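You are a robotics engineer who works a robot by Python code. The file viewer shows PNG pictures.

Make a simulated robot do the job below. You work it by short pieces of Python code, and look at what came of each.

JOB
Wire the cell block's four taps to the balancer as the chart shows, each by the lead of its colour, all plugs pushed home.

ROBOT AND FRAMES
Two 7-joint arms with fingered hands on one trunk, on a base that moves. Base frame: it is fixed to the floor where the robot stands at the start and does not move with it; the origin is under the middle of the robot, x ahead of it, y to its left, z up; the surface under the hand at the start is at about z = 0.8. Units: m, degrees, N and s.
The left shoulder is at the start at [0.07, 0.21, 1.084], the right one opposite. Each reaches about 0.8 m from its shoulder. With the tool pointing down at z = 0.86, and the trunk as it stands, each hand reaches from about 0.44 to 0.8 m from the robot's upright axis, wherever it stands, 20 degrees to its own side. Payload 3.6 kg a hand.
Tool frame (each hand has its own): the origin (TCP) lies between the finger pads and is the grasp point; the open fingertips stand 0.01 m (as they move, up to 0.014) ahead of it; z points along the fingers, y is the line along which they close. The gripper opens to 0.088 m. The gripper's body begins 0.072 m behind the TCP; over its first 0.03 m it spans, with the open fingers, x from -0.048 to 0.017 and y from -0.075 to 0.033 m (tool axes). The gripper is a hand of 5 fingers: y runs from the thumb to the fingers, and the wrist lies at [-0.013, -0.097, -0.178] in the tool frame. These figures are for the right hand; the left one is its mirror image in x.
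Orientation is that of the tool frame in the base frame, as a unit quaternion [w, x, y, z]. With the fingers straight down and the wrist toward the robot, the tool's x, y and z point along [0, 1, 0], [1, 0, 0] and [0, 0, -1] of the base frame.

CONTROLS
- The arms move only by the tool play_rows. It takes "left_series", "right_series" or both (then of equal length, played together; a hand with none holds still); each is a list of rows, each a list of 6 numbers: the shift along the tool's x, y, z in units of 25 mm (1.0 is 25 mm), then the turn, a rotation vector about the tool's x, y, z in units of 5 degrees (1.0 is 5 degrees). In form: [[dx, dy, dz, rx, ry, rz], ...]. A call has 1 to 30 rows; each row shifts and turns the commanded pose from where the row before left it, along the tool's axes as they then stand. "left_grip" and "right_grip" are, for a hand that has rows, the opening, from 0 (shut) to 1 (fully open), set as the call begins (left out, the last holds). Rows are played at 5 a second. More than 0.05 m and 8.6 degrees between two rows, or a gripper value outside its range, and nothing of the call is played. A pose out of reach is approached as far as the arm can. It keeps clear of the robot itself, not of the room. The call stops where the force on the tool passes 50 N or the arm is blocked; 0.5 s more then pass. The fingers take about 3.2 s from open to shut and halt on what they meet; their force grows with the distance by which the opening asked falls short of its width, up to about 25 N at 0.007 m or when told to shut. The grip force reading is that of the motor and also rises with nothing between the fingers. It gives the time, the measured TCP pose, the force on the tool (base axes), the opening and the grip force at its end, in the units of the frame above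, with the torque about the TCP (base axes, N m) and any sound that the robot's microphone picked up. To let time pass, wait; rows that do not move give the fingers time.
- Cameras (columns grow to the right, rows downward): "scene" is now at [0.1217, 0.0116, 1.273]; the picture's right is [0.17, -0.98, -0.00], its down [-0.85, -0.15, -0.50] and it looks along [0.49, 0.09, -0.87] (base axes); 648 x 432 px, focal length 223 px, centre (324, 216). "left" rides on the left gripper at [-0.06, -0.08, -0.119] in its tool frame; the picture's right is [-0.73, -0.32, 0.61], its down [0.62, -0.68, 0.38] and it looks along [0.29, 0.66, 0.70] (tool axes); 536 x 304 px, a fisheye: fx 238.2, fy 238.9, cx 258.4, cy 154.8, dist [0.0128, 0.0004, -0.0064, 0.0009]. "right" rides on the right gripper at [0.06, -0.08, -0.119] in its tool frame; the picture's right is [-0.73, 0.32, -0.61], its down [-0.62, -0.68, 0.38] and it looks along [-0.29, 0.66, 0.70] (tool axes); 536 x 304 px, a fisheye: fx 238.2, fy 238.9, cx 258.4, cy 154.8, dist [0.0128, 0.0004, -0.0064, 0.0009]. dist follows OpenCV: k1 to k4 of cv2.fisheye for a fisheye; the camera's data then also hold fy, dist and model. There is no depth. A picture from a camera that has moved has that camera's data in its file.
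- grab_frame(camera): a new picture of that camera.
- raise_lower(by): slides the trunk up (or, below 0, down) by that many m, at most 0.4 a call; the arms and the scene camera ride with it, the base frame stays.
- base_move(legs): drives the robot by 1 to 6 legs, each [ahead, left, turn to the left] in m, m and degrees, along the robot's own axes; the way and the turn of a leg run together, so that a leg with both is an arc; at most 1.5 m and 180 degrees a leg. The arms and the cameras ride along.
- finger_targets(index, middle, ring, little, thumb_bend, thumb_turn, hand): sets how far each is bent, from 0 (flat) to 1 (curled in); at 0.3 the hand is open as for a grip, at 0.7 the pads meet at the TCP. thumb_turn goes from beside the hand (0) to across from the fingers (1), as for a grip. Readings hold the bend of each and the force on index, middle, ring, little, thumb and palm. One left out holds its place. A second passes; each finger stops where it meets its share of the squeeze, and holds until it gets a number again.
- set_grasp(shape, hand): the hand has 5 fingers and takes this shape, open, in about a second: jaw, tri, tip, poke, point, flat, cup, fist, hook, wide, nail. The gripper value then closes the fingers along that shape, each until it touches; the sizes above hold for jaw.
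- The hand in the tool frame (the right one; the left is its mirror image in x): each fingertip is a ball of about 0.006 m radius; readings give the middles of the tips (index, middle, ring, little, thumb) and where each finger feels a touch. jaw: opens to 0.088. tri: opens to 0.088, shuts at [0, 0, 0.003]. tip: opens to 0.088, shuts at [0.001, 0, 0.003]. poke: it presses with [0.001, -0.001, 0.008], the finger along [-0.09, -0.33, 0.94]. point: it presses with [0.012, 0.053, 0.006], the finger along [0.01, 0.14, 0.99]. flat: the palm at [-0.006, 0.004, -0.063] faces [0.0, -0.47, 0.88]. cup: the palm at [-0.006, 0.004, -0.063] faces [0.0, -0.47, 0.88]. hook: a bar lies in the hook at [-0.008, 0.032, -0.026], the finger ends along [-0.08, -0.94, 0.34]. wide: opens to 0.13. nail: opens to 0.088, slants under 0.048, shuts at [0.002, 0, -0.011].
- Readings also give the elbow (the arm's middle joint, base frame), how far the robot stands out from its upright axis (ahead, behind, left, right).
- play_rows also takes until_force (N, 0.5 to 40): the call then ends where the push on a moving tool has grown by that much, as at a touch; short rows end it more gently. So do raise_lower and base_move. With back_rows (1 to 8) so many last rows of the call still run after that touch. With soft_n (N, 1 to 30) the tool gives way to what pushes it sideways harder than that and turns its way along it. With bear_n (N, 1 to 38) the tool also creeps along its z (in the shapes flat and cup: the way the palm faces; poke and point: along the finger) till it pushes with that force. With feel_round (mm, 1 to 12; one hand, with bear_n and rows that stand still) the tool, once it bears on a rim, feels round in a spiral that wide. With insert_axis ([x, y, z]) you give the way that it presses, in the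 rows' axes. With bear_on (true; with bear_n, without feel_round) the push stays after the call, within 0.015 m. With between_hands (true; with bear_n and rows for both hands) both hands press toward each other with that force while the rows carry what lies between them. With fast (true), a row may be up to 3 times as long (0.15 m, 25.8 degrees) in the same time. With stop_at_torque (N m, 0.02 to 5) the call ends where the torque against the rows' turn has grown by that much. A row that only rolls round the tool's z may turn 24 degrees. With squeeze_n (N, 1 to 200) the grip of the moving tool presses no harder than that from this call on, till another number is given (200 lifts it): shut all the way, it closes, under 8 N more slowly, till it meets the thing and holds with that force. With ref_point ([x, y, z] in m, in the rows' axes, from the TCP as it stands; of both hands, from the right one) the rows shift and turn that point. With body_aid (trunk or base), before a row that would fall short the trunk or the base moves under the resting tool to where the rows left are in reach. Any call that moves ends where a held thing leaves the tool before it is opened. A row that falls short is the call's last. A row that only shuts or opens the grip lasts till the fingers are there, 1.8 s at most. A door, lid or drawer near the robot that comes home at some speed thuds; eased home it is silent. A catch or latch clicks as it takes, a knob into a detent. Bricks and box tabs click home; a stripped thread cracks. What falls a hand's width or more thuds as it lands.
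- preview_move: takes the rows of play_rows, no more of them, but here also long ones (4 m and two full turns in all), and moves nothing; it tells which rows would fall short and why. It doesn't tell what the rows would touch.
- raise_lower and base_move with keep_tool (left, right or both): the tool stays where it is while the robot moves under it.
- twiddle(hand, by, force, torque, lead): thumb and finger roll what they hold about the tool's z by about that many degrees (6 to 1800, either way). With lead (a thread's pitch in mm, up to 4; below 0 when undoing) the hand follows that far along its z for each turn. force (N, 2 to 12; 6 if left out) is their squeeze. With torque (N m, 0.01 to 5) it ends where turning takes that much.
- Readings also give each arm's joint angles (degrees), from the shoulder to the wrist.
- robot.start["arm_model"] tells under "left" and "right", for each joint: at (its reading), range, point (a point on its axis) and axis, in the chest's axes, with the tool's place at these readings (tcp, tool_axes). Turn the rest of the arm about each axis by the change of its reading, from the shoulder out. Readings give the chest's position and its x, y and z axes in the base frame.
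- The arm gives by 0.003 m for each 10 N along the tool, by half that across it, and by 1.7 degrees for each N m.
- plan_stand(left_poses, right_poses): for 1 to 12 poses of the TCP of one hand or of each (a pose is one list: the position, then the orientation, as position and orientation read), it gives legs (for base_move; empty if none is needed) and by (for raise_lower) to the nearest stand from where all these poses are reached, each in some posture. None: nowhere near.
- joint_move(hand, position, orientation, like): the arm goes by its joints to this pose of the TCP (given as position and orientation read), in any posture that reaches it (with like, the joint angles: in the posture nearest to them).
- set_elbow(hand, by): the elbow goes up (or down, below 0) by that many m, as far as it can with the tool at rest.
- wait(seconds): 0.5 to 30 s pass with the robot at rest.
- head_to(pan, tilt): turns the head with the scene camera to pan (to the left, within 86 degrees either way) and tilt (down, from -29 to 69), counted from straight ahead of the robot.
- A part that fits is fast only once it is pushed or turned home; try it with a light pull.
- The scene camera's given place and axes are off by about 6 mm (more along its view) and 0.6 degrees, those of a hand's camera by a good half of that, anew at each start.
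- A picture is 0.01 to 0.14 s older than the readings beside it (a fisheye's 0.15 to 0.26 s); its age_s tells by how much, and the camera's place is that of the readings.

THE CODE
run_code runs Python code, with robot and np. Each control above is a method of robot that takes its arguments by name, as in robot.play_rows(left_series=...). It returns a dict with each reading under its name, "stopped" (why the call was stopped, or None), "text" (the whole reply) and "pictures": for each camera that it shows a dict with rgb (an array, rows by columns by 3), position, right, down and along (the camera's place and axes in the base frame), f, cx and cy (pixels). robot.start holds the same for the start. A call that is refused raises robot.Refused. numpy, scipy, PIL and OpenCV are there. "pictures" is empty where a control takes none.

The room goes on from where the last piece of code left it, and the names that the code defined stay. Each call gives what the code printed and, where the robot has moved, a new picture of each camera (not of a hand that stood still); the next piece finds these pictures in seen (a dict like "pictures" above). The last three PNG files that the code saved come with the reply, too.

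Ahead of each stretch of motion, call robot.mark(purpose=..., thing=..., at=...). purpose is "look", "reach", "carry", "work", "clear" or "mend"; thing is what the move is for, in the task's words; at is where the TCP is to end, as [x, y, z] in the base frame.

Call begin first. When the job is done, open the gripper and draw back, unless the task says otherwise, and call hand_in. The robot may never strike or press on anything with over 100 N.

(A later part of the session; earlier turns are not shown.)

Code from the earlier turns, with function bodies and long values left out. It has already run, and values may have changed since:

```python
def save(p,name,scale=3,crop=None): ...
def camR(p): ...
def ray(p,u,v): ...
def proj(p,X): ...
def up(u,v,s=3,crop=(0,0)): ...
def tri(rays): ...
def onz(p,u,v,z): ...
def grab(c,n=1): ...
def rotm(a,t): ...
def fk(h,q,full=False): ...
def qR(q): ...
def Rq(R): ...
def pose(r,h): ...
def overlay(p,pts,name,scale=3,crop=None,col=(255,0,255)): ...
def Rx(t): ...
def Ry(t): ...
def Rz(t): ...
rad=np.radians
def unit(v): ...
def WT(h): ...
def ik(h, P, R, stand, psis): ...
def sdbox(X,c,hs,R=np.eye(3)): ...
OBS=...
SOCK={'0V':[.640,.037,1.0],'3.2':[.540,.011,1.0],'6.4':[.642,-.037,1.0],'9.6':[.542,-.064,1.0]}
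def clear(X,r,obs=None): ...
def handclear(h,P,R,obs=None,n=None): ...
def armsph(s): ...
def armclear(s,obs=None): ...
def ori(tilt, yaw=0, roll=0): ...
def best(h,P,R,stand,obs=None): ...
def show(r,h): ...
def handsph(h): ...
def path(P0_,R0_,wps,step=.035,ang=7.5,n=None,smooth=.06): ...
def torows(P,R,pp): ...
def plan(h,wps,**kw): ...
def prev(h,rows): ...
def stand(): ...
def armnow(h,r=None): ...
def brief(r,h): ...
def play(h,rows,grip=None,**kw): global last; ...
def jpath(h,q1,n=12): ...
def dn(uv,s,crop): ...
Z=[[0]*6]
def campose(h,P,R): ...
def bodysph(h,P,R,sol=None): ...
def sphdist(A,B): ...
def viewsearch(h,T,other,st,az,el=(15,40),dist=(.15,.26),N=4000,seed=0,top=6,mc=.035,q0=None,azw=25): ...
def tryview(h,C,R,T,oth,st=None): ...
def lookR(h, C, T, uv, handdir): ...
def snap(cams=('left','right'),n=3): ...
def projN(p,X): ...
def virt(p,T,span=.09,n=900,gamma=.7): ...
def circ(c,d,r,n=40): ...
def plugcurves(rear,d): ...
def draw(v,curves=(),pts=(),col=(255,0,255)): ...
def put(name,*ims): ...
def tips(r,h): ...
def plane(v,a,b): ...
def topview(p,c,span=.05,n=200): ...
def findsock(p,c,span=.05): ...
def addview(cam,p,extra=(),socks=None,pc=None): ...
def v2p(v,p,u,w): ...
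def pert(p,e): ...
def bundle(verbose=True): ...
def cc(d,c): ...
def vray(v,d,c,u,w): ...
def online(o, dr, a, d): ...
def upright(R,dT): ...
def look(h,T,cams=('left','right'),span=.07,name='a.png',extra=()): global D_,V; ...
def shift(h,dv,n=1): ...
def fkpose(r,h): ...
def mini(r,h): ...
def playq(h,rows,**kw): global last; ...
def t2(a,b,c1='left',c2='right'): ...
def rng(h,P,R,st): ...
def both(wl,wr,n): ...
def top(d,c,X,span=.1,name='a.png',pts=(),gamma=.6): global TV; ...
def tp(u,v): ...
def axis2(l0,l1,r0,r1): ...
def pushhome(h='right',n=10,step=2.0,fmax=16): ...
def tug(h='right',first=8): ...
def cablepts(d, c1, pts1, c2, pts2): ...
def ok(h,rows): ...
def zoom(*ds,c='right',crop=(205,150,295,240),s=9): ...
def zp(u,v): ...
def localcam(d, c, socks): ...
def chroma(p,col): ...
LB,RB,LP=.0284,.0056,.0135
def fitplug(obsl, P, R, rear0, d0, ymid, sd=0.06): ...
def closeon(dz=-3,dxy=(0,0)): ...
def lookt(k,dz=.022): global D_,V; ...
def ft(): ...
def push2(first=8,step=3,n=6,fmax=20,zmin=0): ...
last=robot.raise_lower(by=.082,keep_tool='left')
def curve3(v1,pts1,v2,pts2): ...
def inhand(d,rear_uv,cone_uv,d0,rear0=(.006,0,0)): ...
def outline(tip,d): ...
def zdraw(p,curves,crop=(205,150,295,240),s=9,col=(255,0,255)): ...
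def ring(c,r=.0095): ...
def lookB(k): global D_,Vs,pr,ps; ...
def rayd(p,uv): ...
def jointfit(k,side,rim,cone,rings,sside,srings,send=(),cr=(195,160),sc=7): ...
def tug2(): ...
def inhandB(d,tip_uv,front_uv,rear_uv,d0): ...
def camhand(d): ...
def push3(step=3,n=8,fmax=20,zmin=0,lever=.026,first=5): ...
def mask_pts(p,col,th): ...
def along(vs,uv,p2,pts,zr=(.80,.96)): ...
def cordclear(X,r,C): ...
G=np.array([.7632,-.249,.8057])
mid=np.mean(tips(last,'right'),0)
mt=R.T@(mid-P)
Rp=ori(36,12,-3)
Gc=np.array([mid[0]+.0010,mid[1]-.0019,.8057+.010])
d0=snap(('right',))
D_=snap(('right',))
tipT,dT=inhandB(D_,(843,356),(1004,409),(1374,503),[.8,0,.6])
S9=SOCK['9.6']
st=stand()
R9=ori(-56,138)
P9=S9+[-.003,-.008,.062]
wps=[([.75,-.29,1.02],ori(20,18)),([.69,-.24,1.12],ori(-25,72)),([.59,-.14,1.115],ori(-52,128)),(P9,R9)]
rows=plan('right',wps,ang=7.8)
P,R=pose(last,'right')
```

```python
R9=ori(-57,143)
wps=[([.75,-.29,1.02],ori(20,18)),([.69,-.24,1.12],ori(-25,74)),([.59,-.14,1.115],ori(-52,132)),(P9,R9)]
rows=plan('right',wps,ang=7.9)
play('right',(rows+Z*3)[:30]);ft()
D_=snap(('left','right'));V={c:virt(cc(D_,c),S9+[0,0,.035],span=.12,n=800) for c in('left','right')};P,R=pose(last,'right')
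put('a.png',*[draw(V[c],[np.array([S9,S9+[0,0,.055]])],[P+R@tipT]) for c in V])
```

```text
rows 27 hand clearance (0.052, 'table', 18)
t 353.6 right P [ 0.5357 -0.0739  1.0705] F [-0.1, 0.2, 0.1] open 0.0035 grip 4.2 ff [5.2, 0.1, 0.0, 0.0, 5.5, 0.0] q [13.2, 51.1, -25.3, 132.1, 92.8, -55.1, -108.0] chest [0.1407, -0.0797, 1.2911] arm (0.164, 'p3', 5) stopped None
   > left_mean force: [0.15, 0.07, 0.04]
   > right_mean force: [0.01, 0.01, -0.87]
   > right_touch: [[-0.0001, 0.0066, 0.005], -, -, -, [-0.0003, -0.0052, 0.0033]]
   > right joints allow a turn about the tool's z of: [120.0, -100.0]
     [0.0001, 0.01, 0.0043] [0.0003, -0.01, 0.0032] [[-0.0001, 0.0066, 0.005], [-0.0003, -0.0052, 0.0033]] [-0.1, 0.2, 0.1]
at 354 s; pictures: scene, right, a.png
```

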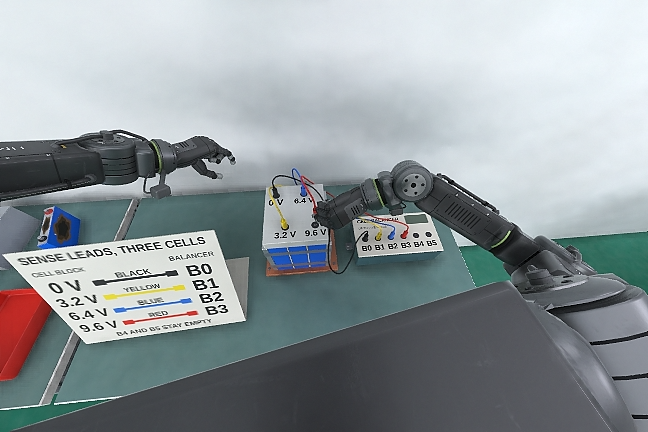

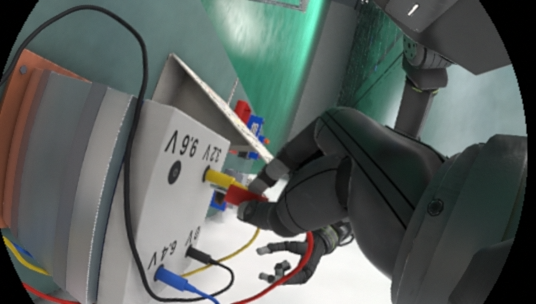

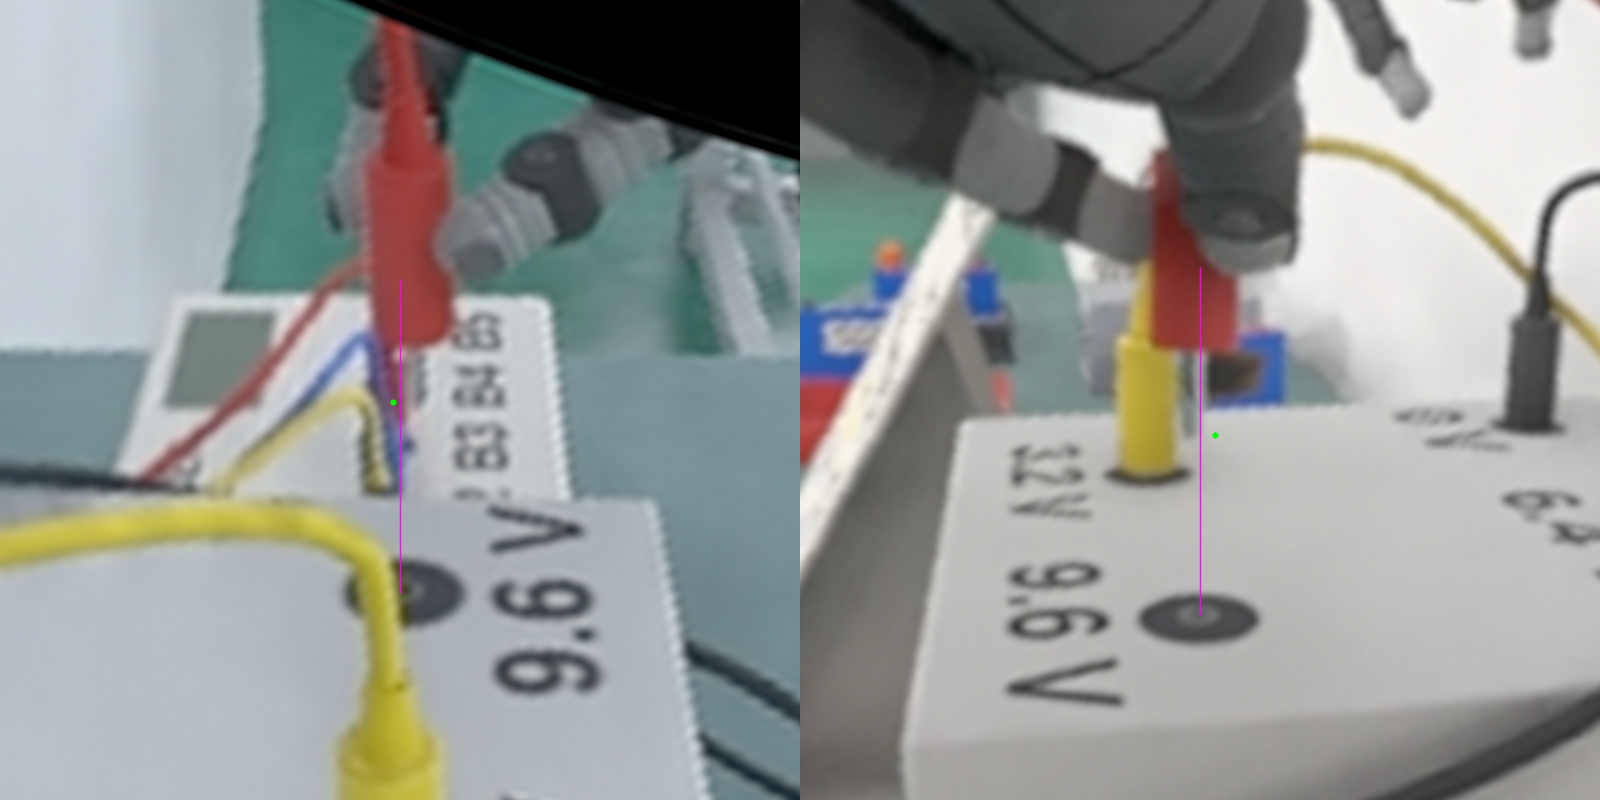

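```python
front=t2((415,323),(1195,348));rear=t2((408,160),(1197,155));hole=t2((406,592),(1199,615));print(front,rear,np.linalg.norm(front-rear),hole-S9)
d=unit(front-rear);tip=front+d*LP;print(d,projN(V['right'],tip[None])+[800,0])
P,R=pose(last,'right');E=hole-S9
tipT=R.T@(tip-E-P);dT=R.T@d;print(tipT,dT);R9=upright(R,dT)
playq('right',plan('right',[(S9+[0,0,.003]-R9@tipT,R9)],n=4)+Z*3);ft()
look('right',S9,cams=('left','right','scene'))
```

```text
[ 0.5381 -0.0724  1.0506] [ 0.5389 -0.0708  1.0774] 0.026840022326776642 [-0.0006 -0.0003  0.0001]
[-0.0287 -0.0588 -0.9979] [[1191.972   441.1502]]
[ 0.0268 -0.0015  0.0202] [ 0.8711 -0.0147  0.4909]
rows 4 hand clearance (0.039, 'block', 15)
355.1 [0.5351, -0.0684, 1.0412] F [0.33, 0.01, -0.82] op 0.0035 ff [5.3, 0.1, 0.1, 0.0, 5.5, 0.0] None []
     [0.0001, 0.01, 0.0043] [0.0003, -0.01, 0.0032] [[0.0005, 0.0071, 0.0052], [-0.0003, -0.0049, 0.0037]] [0.7, 0.4, -0.7]
tip-target [-1.0439 -0.1988  1.7506]
at 355 s; pictures: scene, right, a.png, b.png
```

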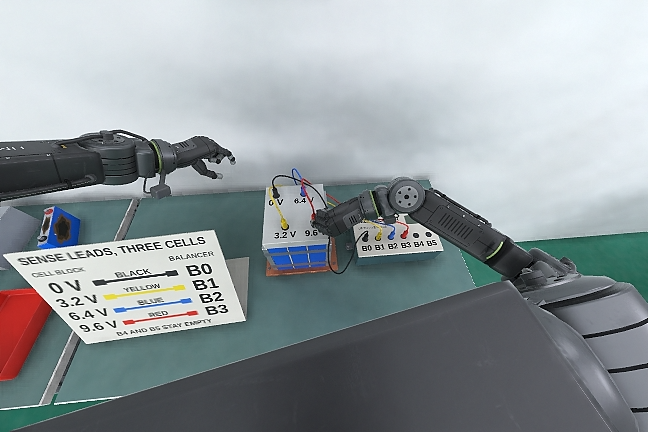

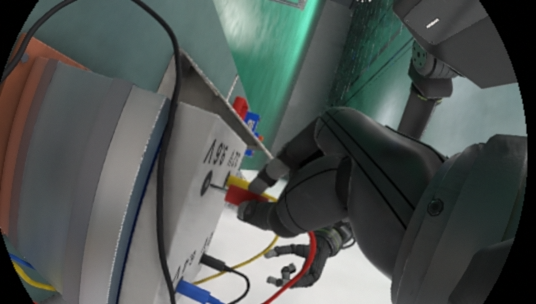

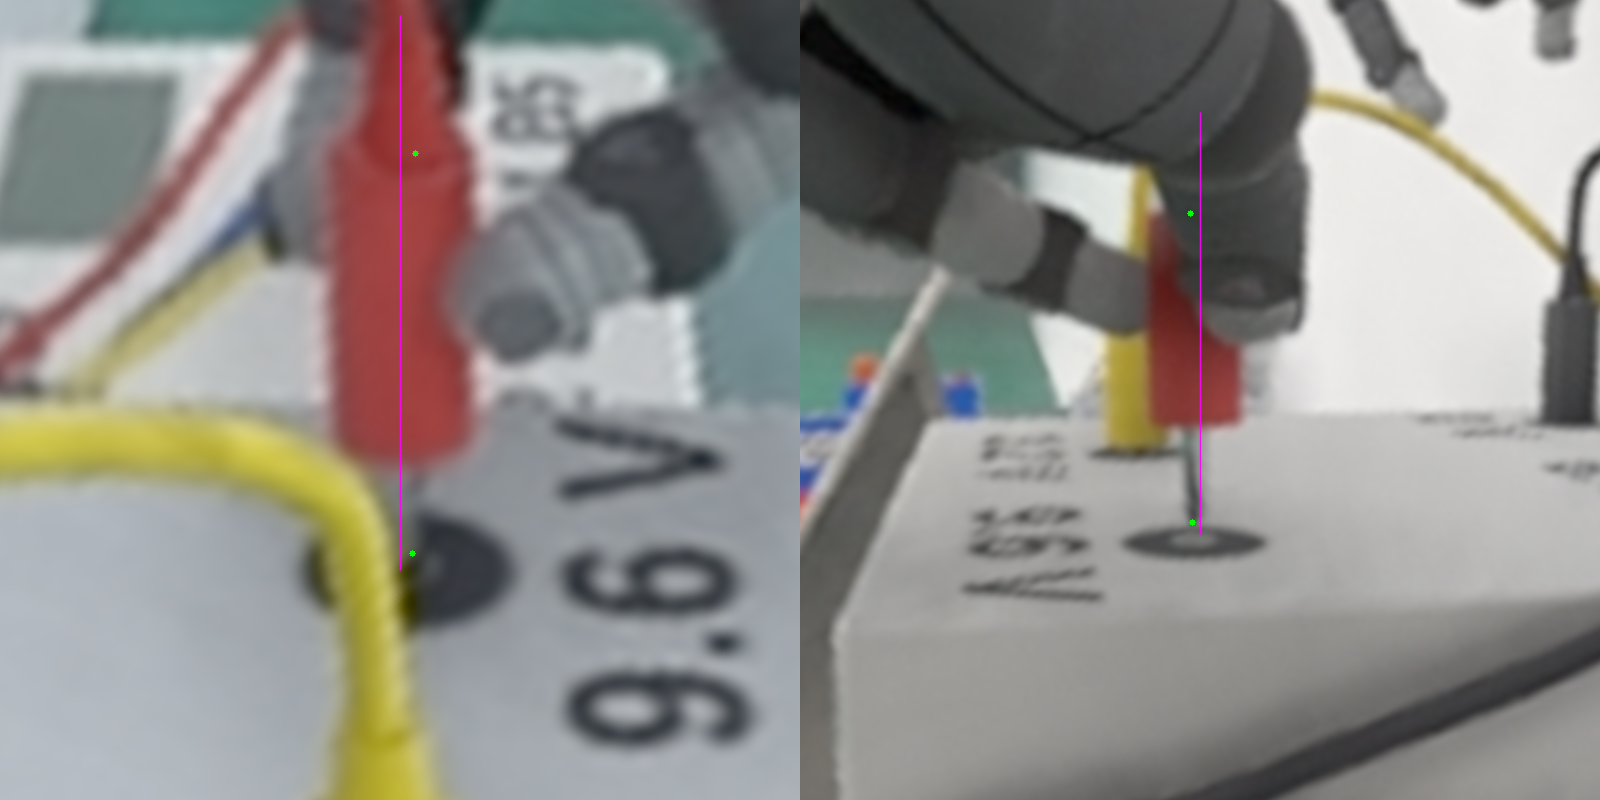

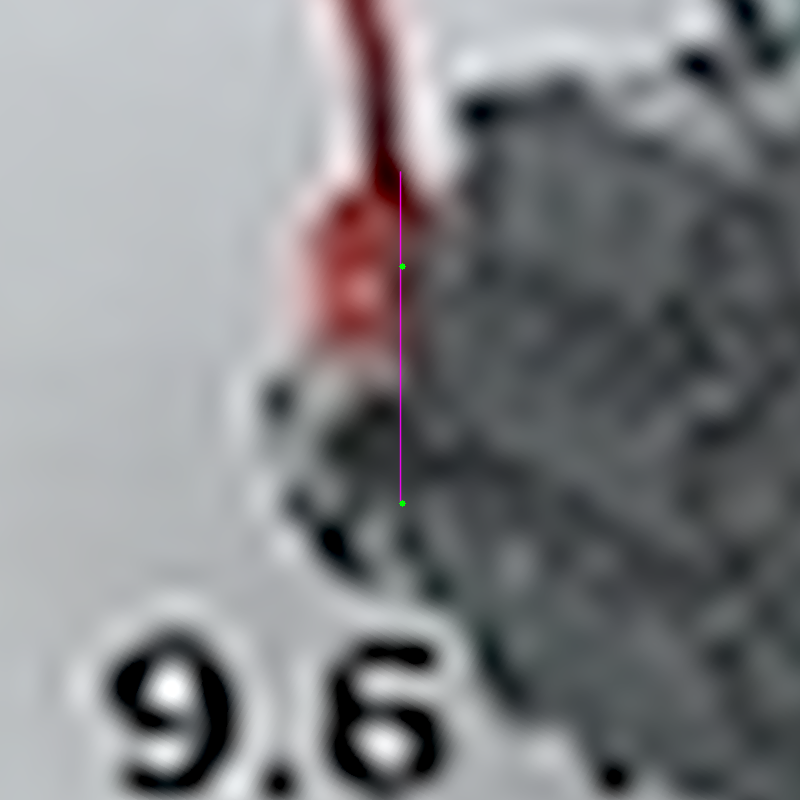

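```python
front=t2((403,438),(1195,423));rear=t2((401,151),(1191,212));hole=t2((410,570),(1195,542));d=unit(front-rear)
print((front-hole)*1e3,(rear-hole)*1e3,np.linalg.norm(front-rear),d,(front+d*LP-hole)*1e3)
ps=localcam(D_,'scene',['B4'])
W={'l':virt(cc(D_,'left'),S9+[0,0,.022],span=.06,n=800),'c':virt(chroma(cc(D_,'left'),'red'),S9+[0,0,.022],span=.06,n=800)}
cur=outline(front+d*LP,d)+[ring(hole,.009)]
put('a.png',draw(W['l'],cur),draw(W['c'],cur))
vs=virt(ps,S9+[0,.03,.02],span=.15,n=800);vr=virt(cc(D_,'right'),S9+[0,0,.022],span=.06,n=800)
put('b.png',draw(vr,cur),draw(vs,cur+[ring(SOCK['3.2'],.009)]+outline(SOCK['3.2']-[0,0,LP],np.array([0,0,-1.]))))
```

```text
[ 0.4134  2.3221 15.5719] [ 0.2305  1.6763 43.3446] 0.027780858755330578 [ 0.0066  0.0232 -0.9997] [0.5023 2.6359 2.0758]
scene ['B4'] [ 0.   0.  -0.  -0.3  0.1  0.1]
at 355 s; pictures: a.png, b.png
```

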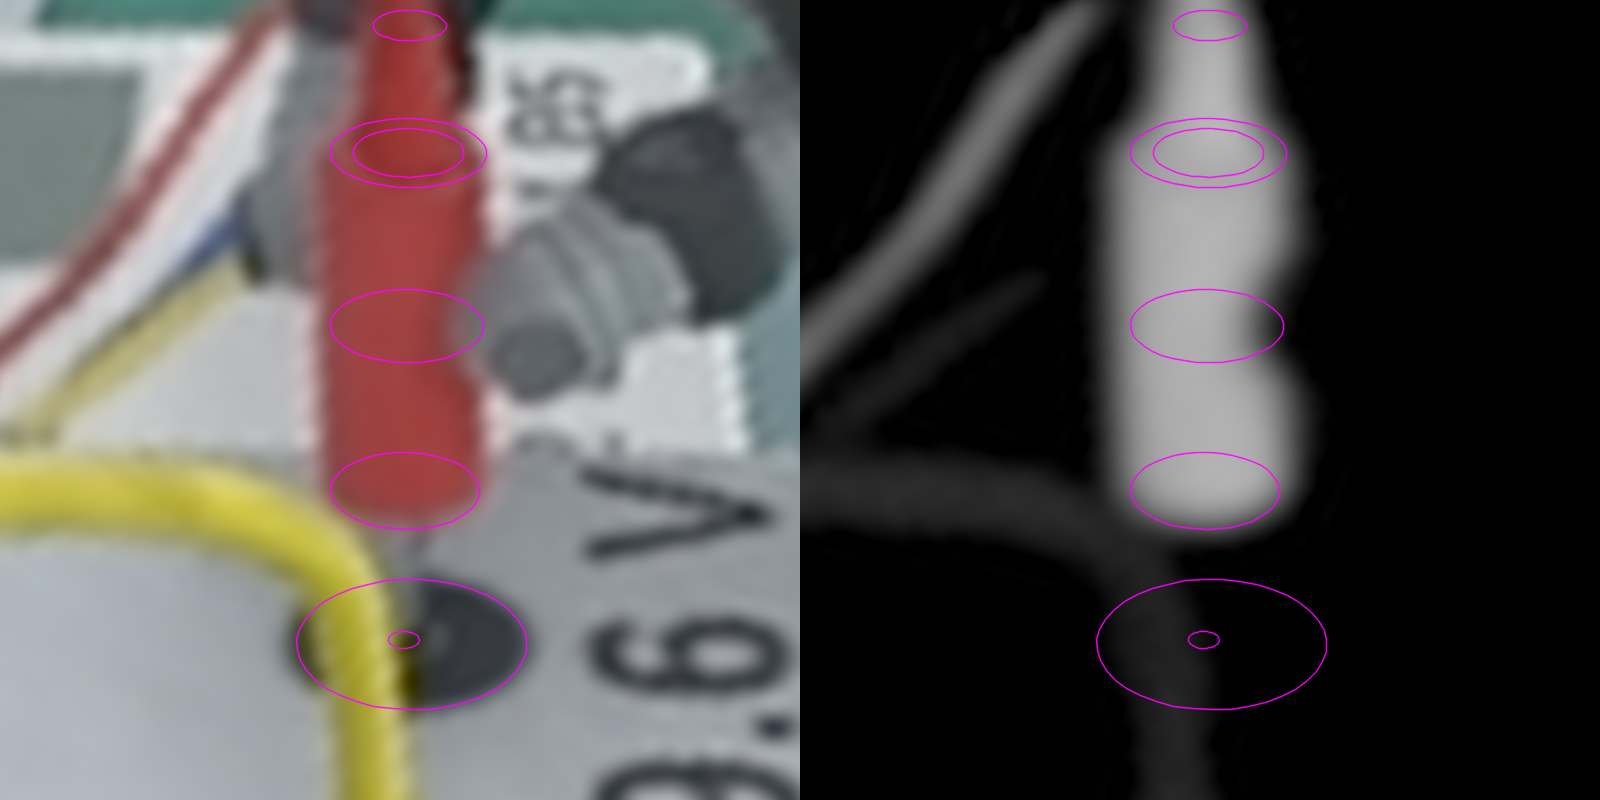

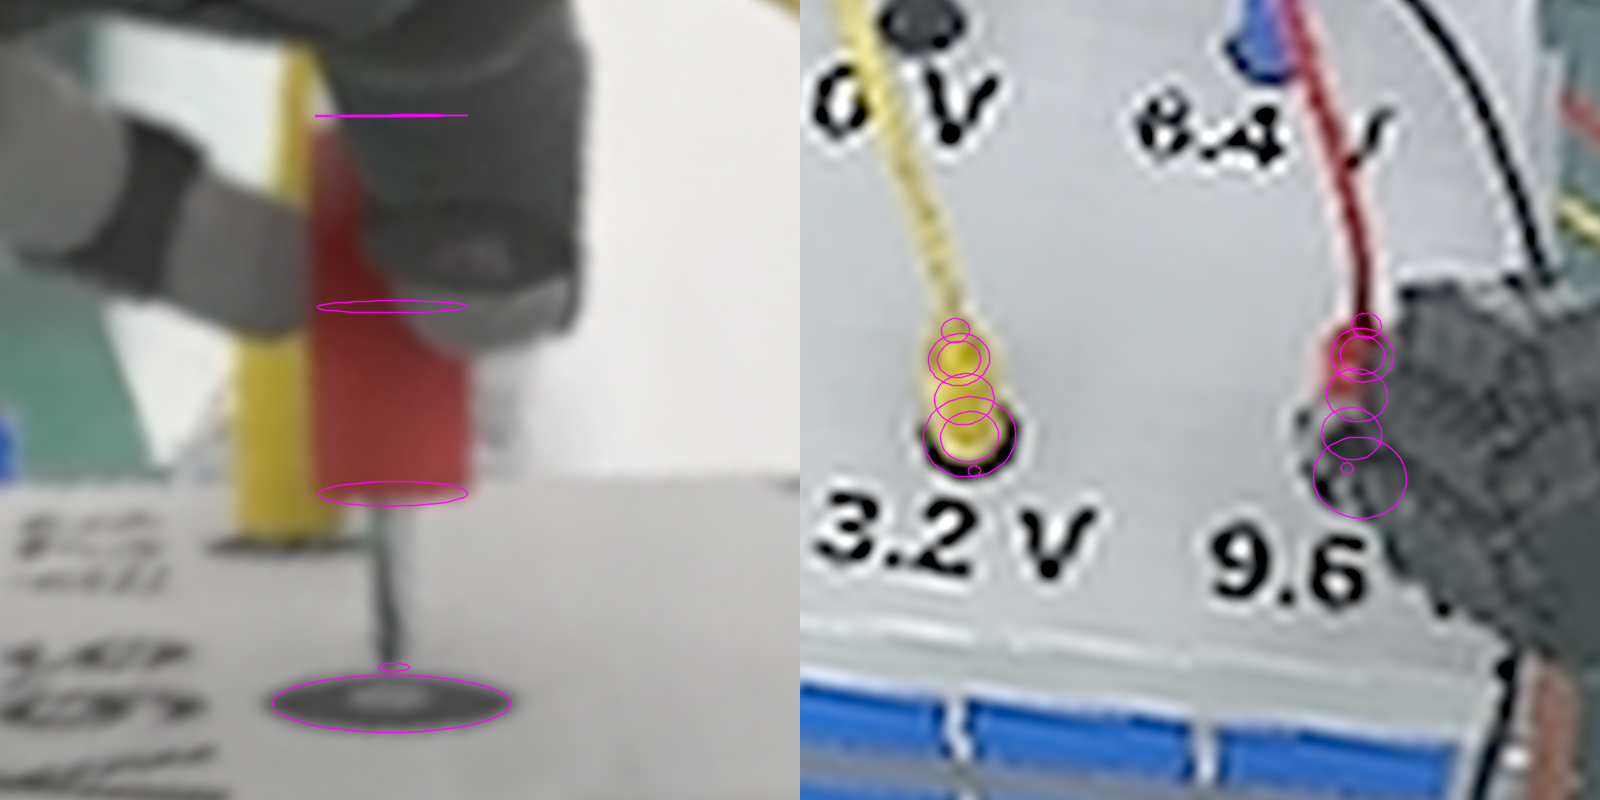

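```python
robot.mark(purpose="work",thing="red lead's plug into the 9.6 V tap",at=[0.535,-0.07,1.023])
playq('right',shift('right',[-.35,-2.3,0])+Z+shift('right',[0,0,-9],6)+Z*2,until_force=3);ft()
look('right',S9)
```

```text
357.7 [0.5351, -0.0716, 1.034] F [-1.04, 0.57, 3.07] op 0.0036 ff [8.0, 0.1, 0.0, 0.0, 7.9, 0.1] stopped in row 10 (right hand): the force on the tool changed by as much as was asked; the commanded pose now lies on the row's line, as far along as the tool got []
     [0.0001, 0.01, 0.0043] [-0.0005, -0.0094, 0.0018] [[-0.0008, 0.0067, 0.005], [-0.001, -0.0052, 0.0042]] [-0.6, 0.2, 2.2]
tip-target [-1.1355 -3.3433 -5.4546]
at 358 s; pictures: scene, right, a.png
```

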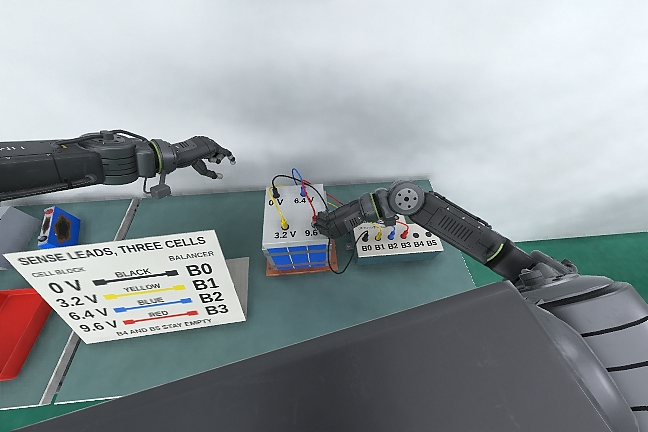

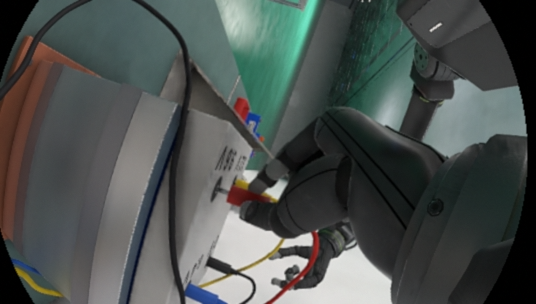

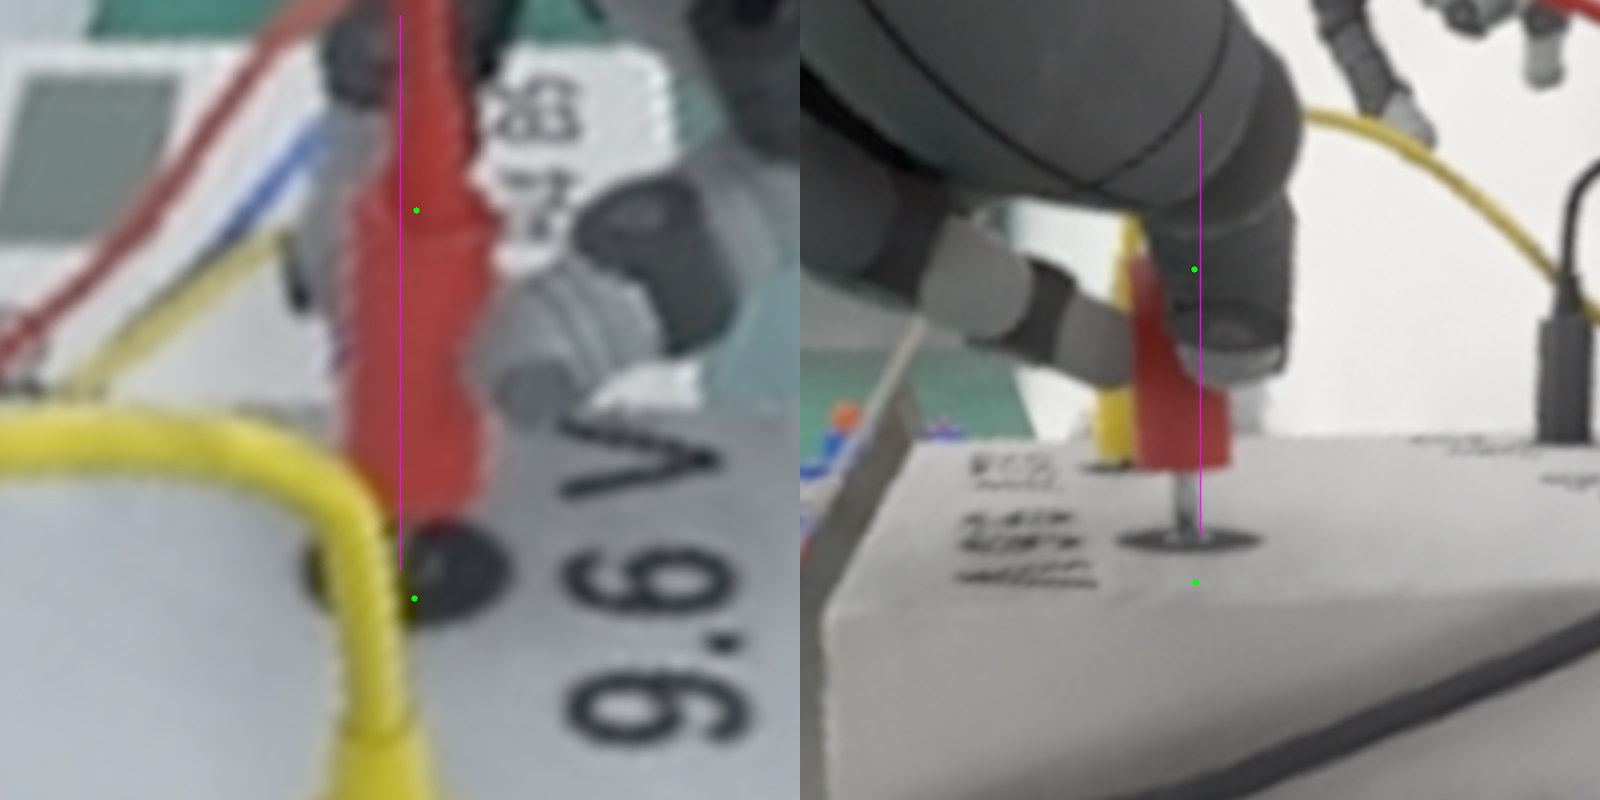

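```python
playq('right',shift('right',[1.0,.3,-4],3)+Z*2);ft()
look('right',S9,name='b.png')
F=np.array(last['right_mean force'])
if not last['stopped'] and last['right_position'][2]<1.0335:
    playq('right',shift('right',[0,0,max(F[2]-1,0)*.6])+Z,right_grip=.18);ft()
    P,R=pose(last,'right');R9b=rotm(R[:,1],rad(-8))@R
    if R9b[2,2]>R[2,2]:R9b=rotm(R[:,1],rad(8))@R
    Pt=S9+[.0008,.0005,.025]-R9b@np.array([.0003,0,.0028])
    playq('right',plan('right',[(Pt,R9b)],n=2)+Z*3);ft()
lookt('9.6');print(np.mean(tips(last,'right'),0),camhand(D_)[0]-pose(last,'right')[0])
```

```text
358.9 [0.5355, -0.0712, 1.0303] F [-0.63, 0.74, 2.77] op 0.0044 ff [10.0, 0.0, 0.0, 0.1, 9.3, 0.0] None []
     [0.0001, 0.01, 0.0043] [-0.0005, -0.0094, 0.0018] [[-0.0003, 0.0069, 0.0051], [-0.001, -0.0045, 0.0034]] [-1.1, 0.1, 2.9]
tip-target [-0.6442 -2.9258 -9.143 ]
359.9 [0.5361, -0.0701, 1.0315] F [0.4, 0.6, 0.2] op 0.013 ff [0.0, 0.0, 0.0, 0.0, 0.0, 0.1] None []
     [0.0002, 0.015, 0.0034] [-0.0006, -0.0136, 0.0019] [] [0.4, 0.6, 0.2]
rows 2 hand clearance (0.03, 'block', 15)
361.1 [0.539, -0.0682, 1.0315] F [-0.48, -0.2, 0.04] op 0.0158 ff [0.0, 0.1, 0.0, 0.0, 0.0, 0.1] None []
     [-0.0005, 0.0132, 0.0042] [-0.0002, -0.0148, 0.0015] [] [0.3, 0.6, 0.8]
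[ 0.5411 -0.0667  1.03  ] [-0.0002  0.0001 -0.0004]
at 361 s; pictures: scene, right, b.png, a.png
```

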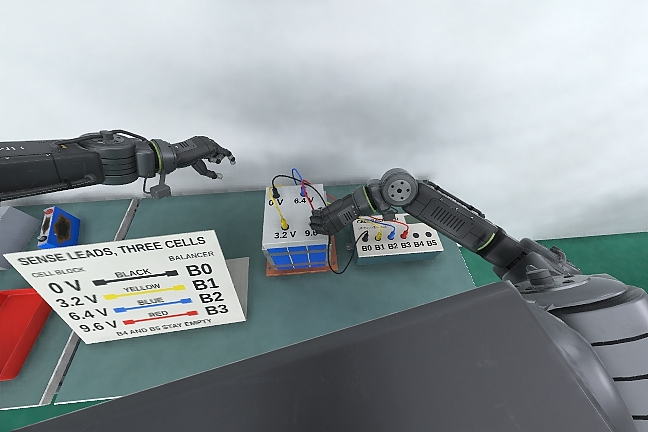

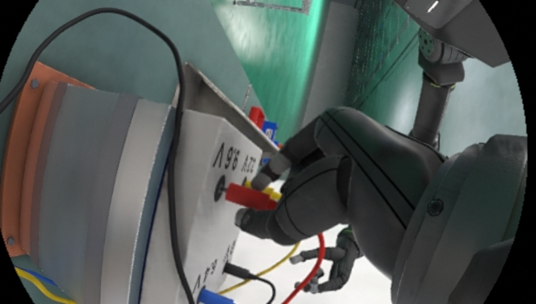

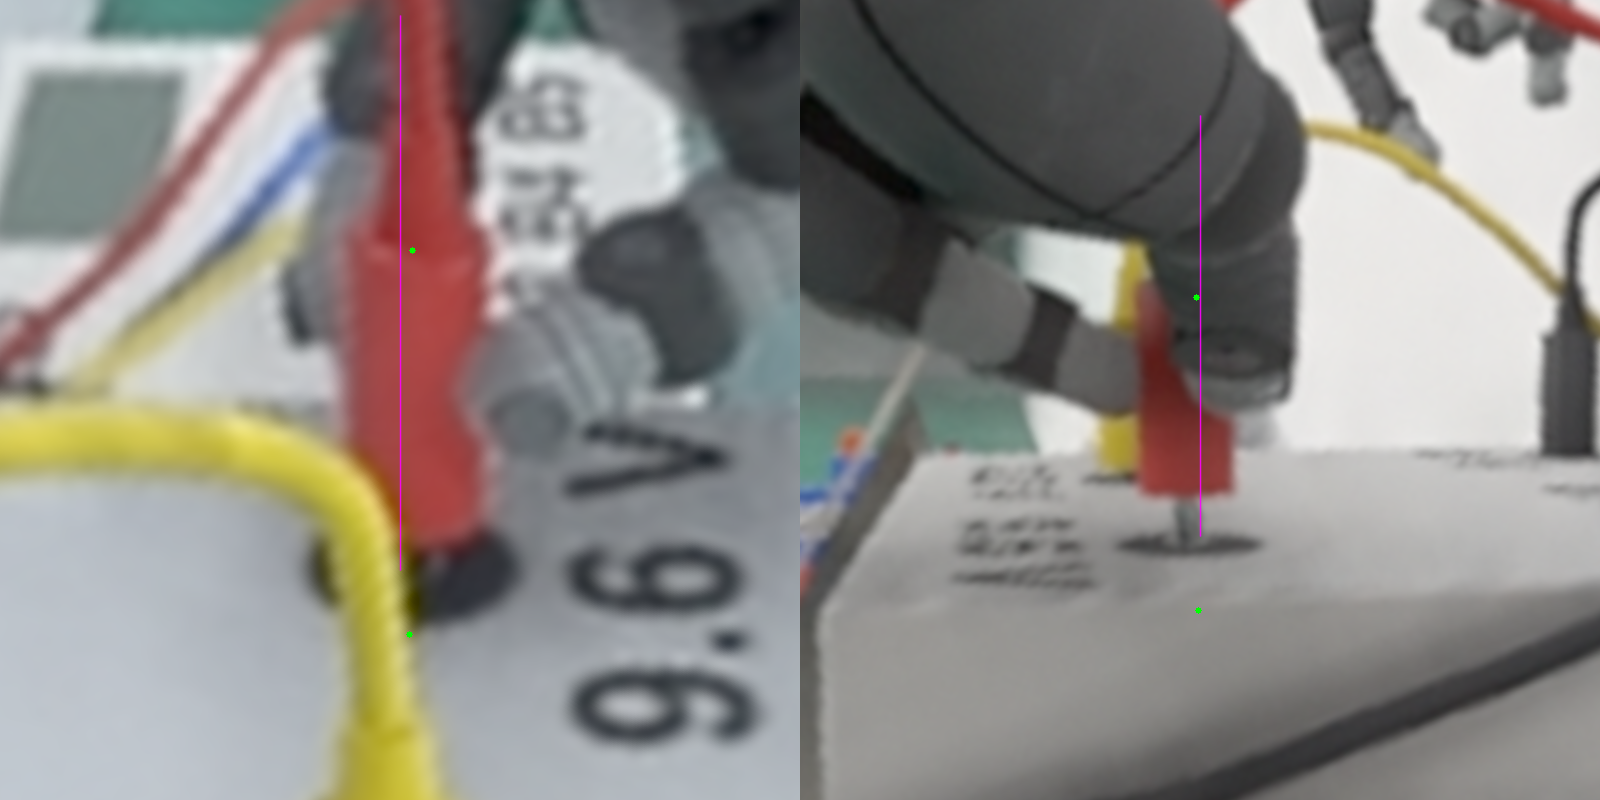

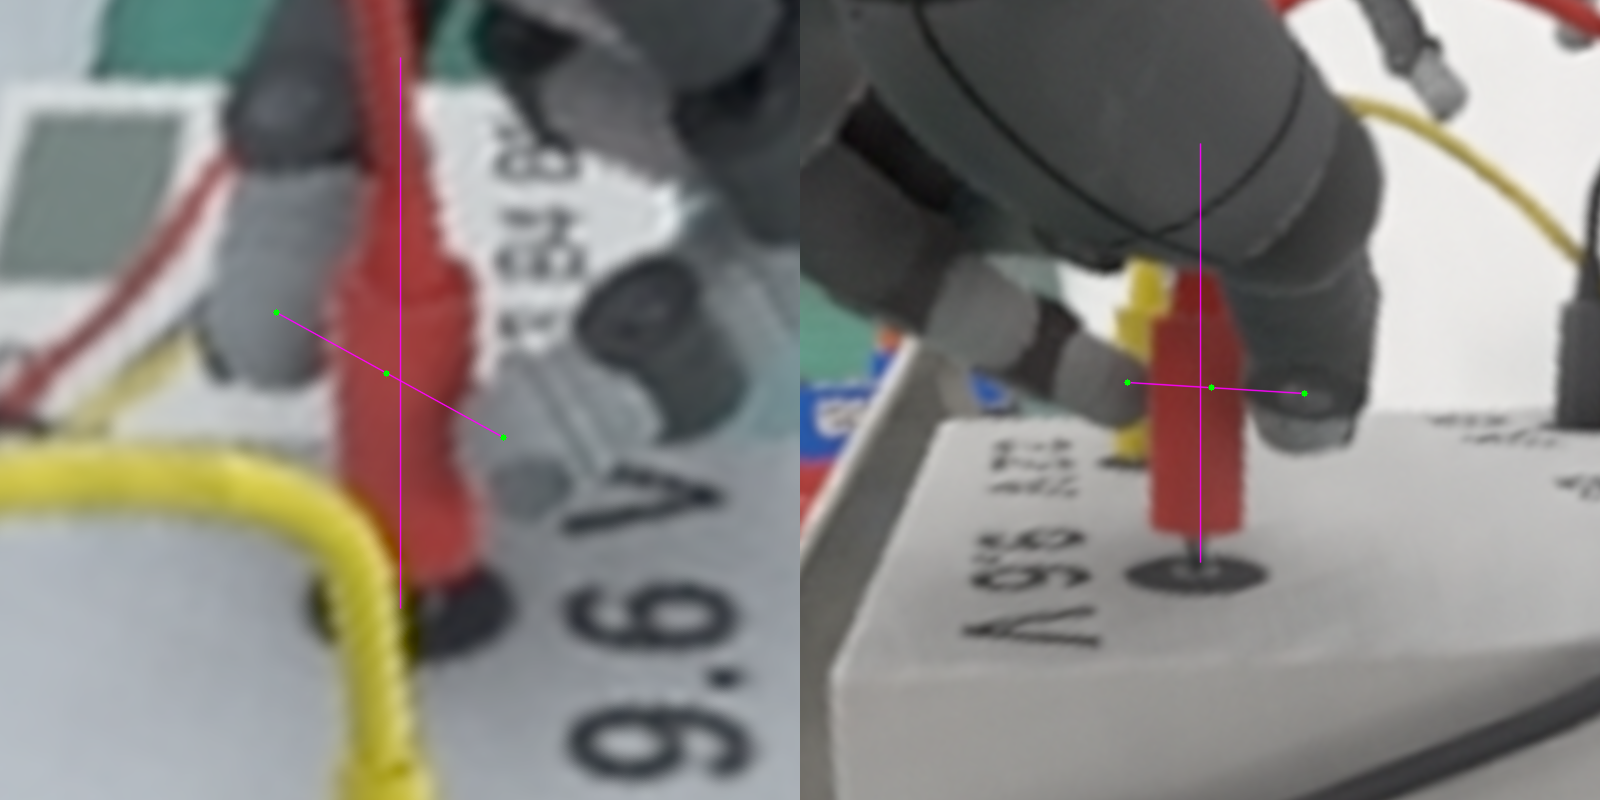

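```python
playq('right',shift('right',[-1.2,1.0,0])+Z*3,right_grip=0,squeeze_n=200);ft()
F=np.array(last['right_contact_force']);sn=False
if not last['stopped'] and last['right_finger forces'][4]>17 and np.hypot(*F[:2])<3:
    sn=push3(zmin=1.018)
print(sn)
if sn:tug2()
lookt('9.6')
```

```text
362.5 [0.5386, -0.0669, 1.0321] F [-0.13, 0.2, 0.39] op 0.0062 ff [23.4, 0.1, 0.0, 0.1, 23.3, 0.0] None []
     [0.0006, 0.0086, 0.0023] [-0.0001, -0.0099, 0.0014] [[0.0009, 0.0067, 0.003], [-0.0003, -0.0072, 0.002]] [-0.5, 0.5, 1.1]
363.1 [0.538, -0.0662, 1.0296] F [-0.4, 0.7, 6.8] op 0.0062 ff [24.0, 0.0, 0.0, 0.1, 24.0, 0.1] None []
     [0.0006, 0.0086, 0.0023] [-0.0009, -0.0097, 0.0012] [[0.0001, 0.0055, 0.0026], [-0.001, -0.0057, 0.0024]] [-0.4, 0.7, 6.8]
363.7 [0.5389, -0.0658, 1.027] F [-1.1, 0.4, 9.7] op 0.0062 ff [24.8, 0.0, 0.1, 0.0, 24.5, 0.0] None []
     [0.0006, 0.0086, 0.0023] [-0.0018, -0.0095, 0.0016] [[0.0005, 0.006, 0.003], [-0.0012, -0.0062, 0.0018]] [-1.1, 0.4, 9.7]
364.6 [0.5385, -0.0673, 1.0242] F [-1.4, 0.9, 8.8] op 0.0062 ff [24.7, 0.1, 0.1, 0.0, 24.4, 0.1] None ['heard: snap']
     [0.0006, 0.0086, 0.0023] [-0.001, -0.0098, 0.0015] [[0.0012, 0.006, 0.0028], [-0.0008, -0.0061, 0.0019]] [-1.4, 0.9, 8.8]
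True
366.1 [0.5381, -0.066, 1.028] F [0.44, -0.37, 0.01] op 0.0057 ff [22.3, 0.0, 0.1, 0.0, 22.8, 0.1] None []
     [0.0012, 0.0084, 0.0029] [0.0029, -0.0097, 0.0022] [[0.001, 0.0062, 0.0027], [0.0028, -0.0069, 0.0018]] [1.7, -0.1, -1.4]
366.8 [0.5389, -0.0658, 1.0278] F [1.72, -0.58, -2.27] op 0.0056 ff [22.5, 0.0, 0.0, 0.0, 23.8, 0.0] None []
     [0.0012, 0.0084, 0.0029] [0.0017, -0.0094, 0.0022] [[0.001, 0.0066, 0.0032], [0.0008, -0.0066, 0.0014]] [1.1, 0.5, -1.7]
at 367 s; pictures: scene, right, a.png
```

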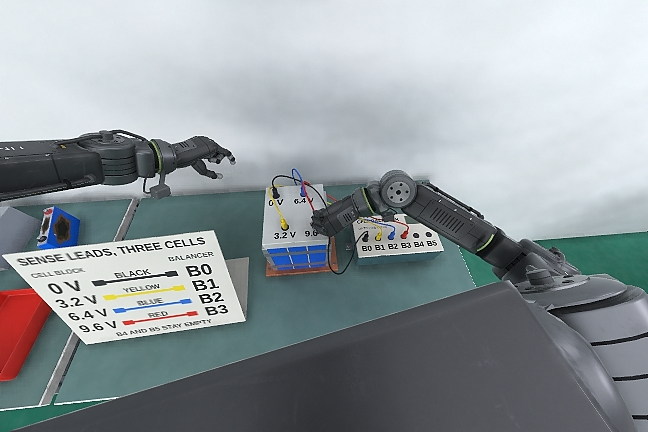

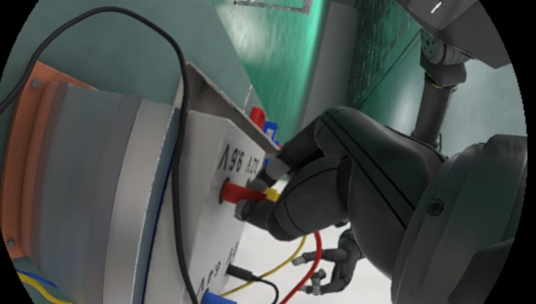

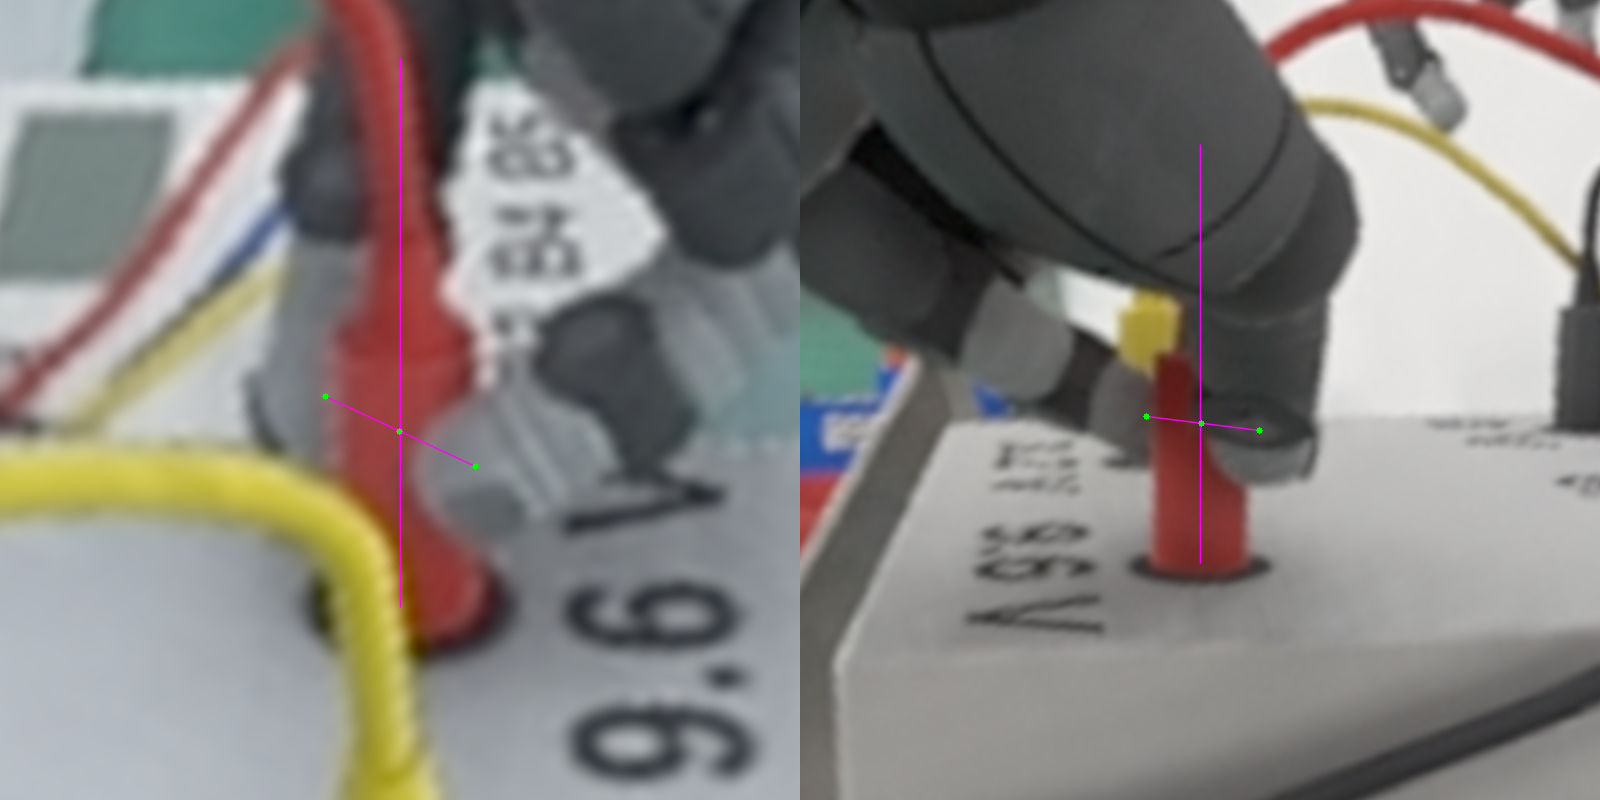

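```python
P,R=pose(last,'right');OBS['p96']=(S9+[0,0,.03],np.array([.008,.008,.035]),np.eye(3))
robot.mark(purpose="clear",thing="red lead's plug in the 9.6 V tap",at=[0.53,-0.125,1.10])
wps=[(P+[-.012,-.02,.013],ori(-55,149)),([.53,-.125,1.10],ori(-58,158))]
rows=plan('right',wps,step=.02)
if ok('right',rows):
    playq('right',Z*2,right_grip=.25);ft()
    play('right',rows+Z*2)
    D_=snap(('left','right','scene'))
    put('a.png',virt(cc(D_,'left'),[.59,-.02,1.025],span=.2,n=800)['rgb'],virt(cc(D_,'right'),[.585,-.02,1.025],span=.2,n=800)['rgb'])
    put('b.png',virt(cc(D_,'scene'),[.58,-.2,.92],span=.5,n=1000)['rgb'])
```

```text
rows 6 hand clearance (0.004, 'p96', 17)
369.4 [0.5377, -0.0657, 1.0295] F [0.3, 0.05, -1.36] op 0.0245 ff [0.0, 0.0, 0.1, 0.0, 0.2, 0.0] None []
     [0.0002, 0.0168, 0.0025] [0.0009, -0.018, 0.0021] [] [-0.1, 0.2, -0.3]
t 371.0 right P [ 0.5294 -0.1264  1.1026] F [0.4, 1.6, 0.6] open 0.0245 grip 0.0 ff [0.0, 0.1, 0.1, 0.0, 0.0, 0.0] q [15.2, 58.6, -18.4, 126.1, 118.3, -68.7, -128.3] chest [0.1431, -0.0786, 1.2911] arm (0.194, 'p3', 5) stopped None
   > left_mean force: [0.14, 0.12, 0.13]
   > right_mean force: [0.23, -0.6, 0.68]
   > right joints allow a turn about the tool's z of: [120.0, -80.0]
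at 371 s; pictures: scene, right, a.png, b.png
```

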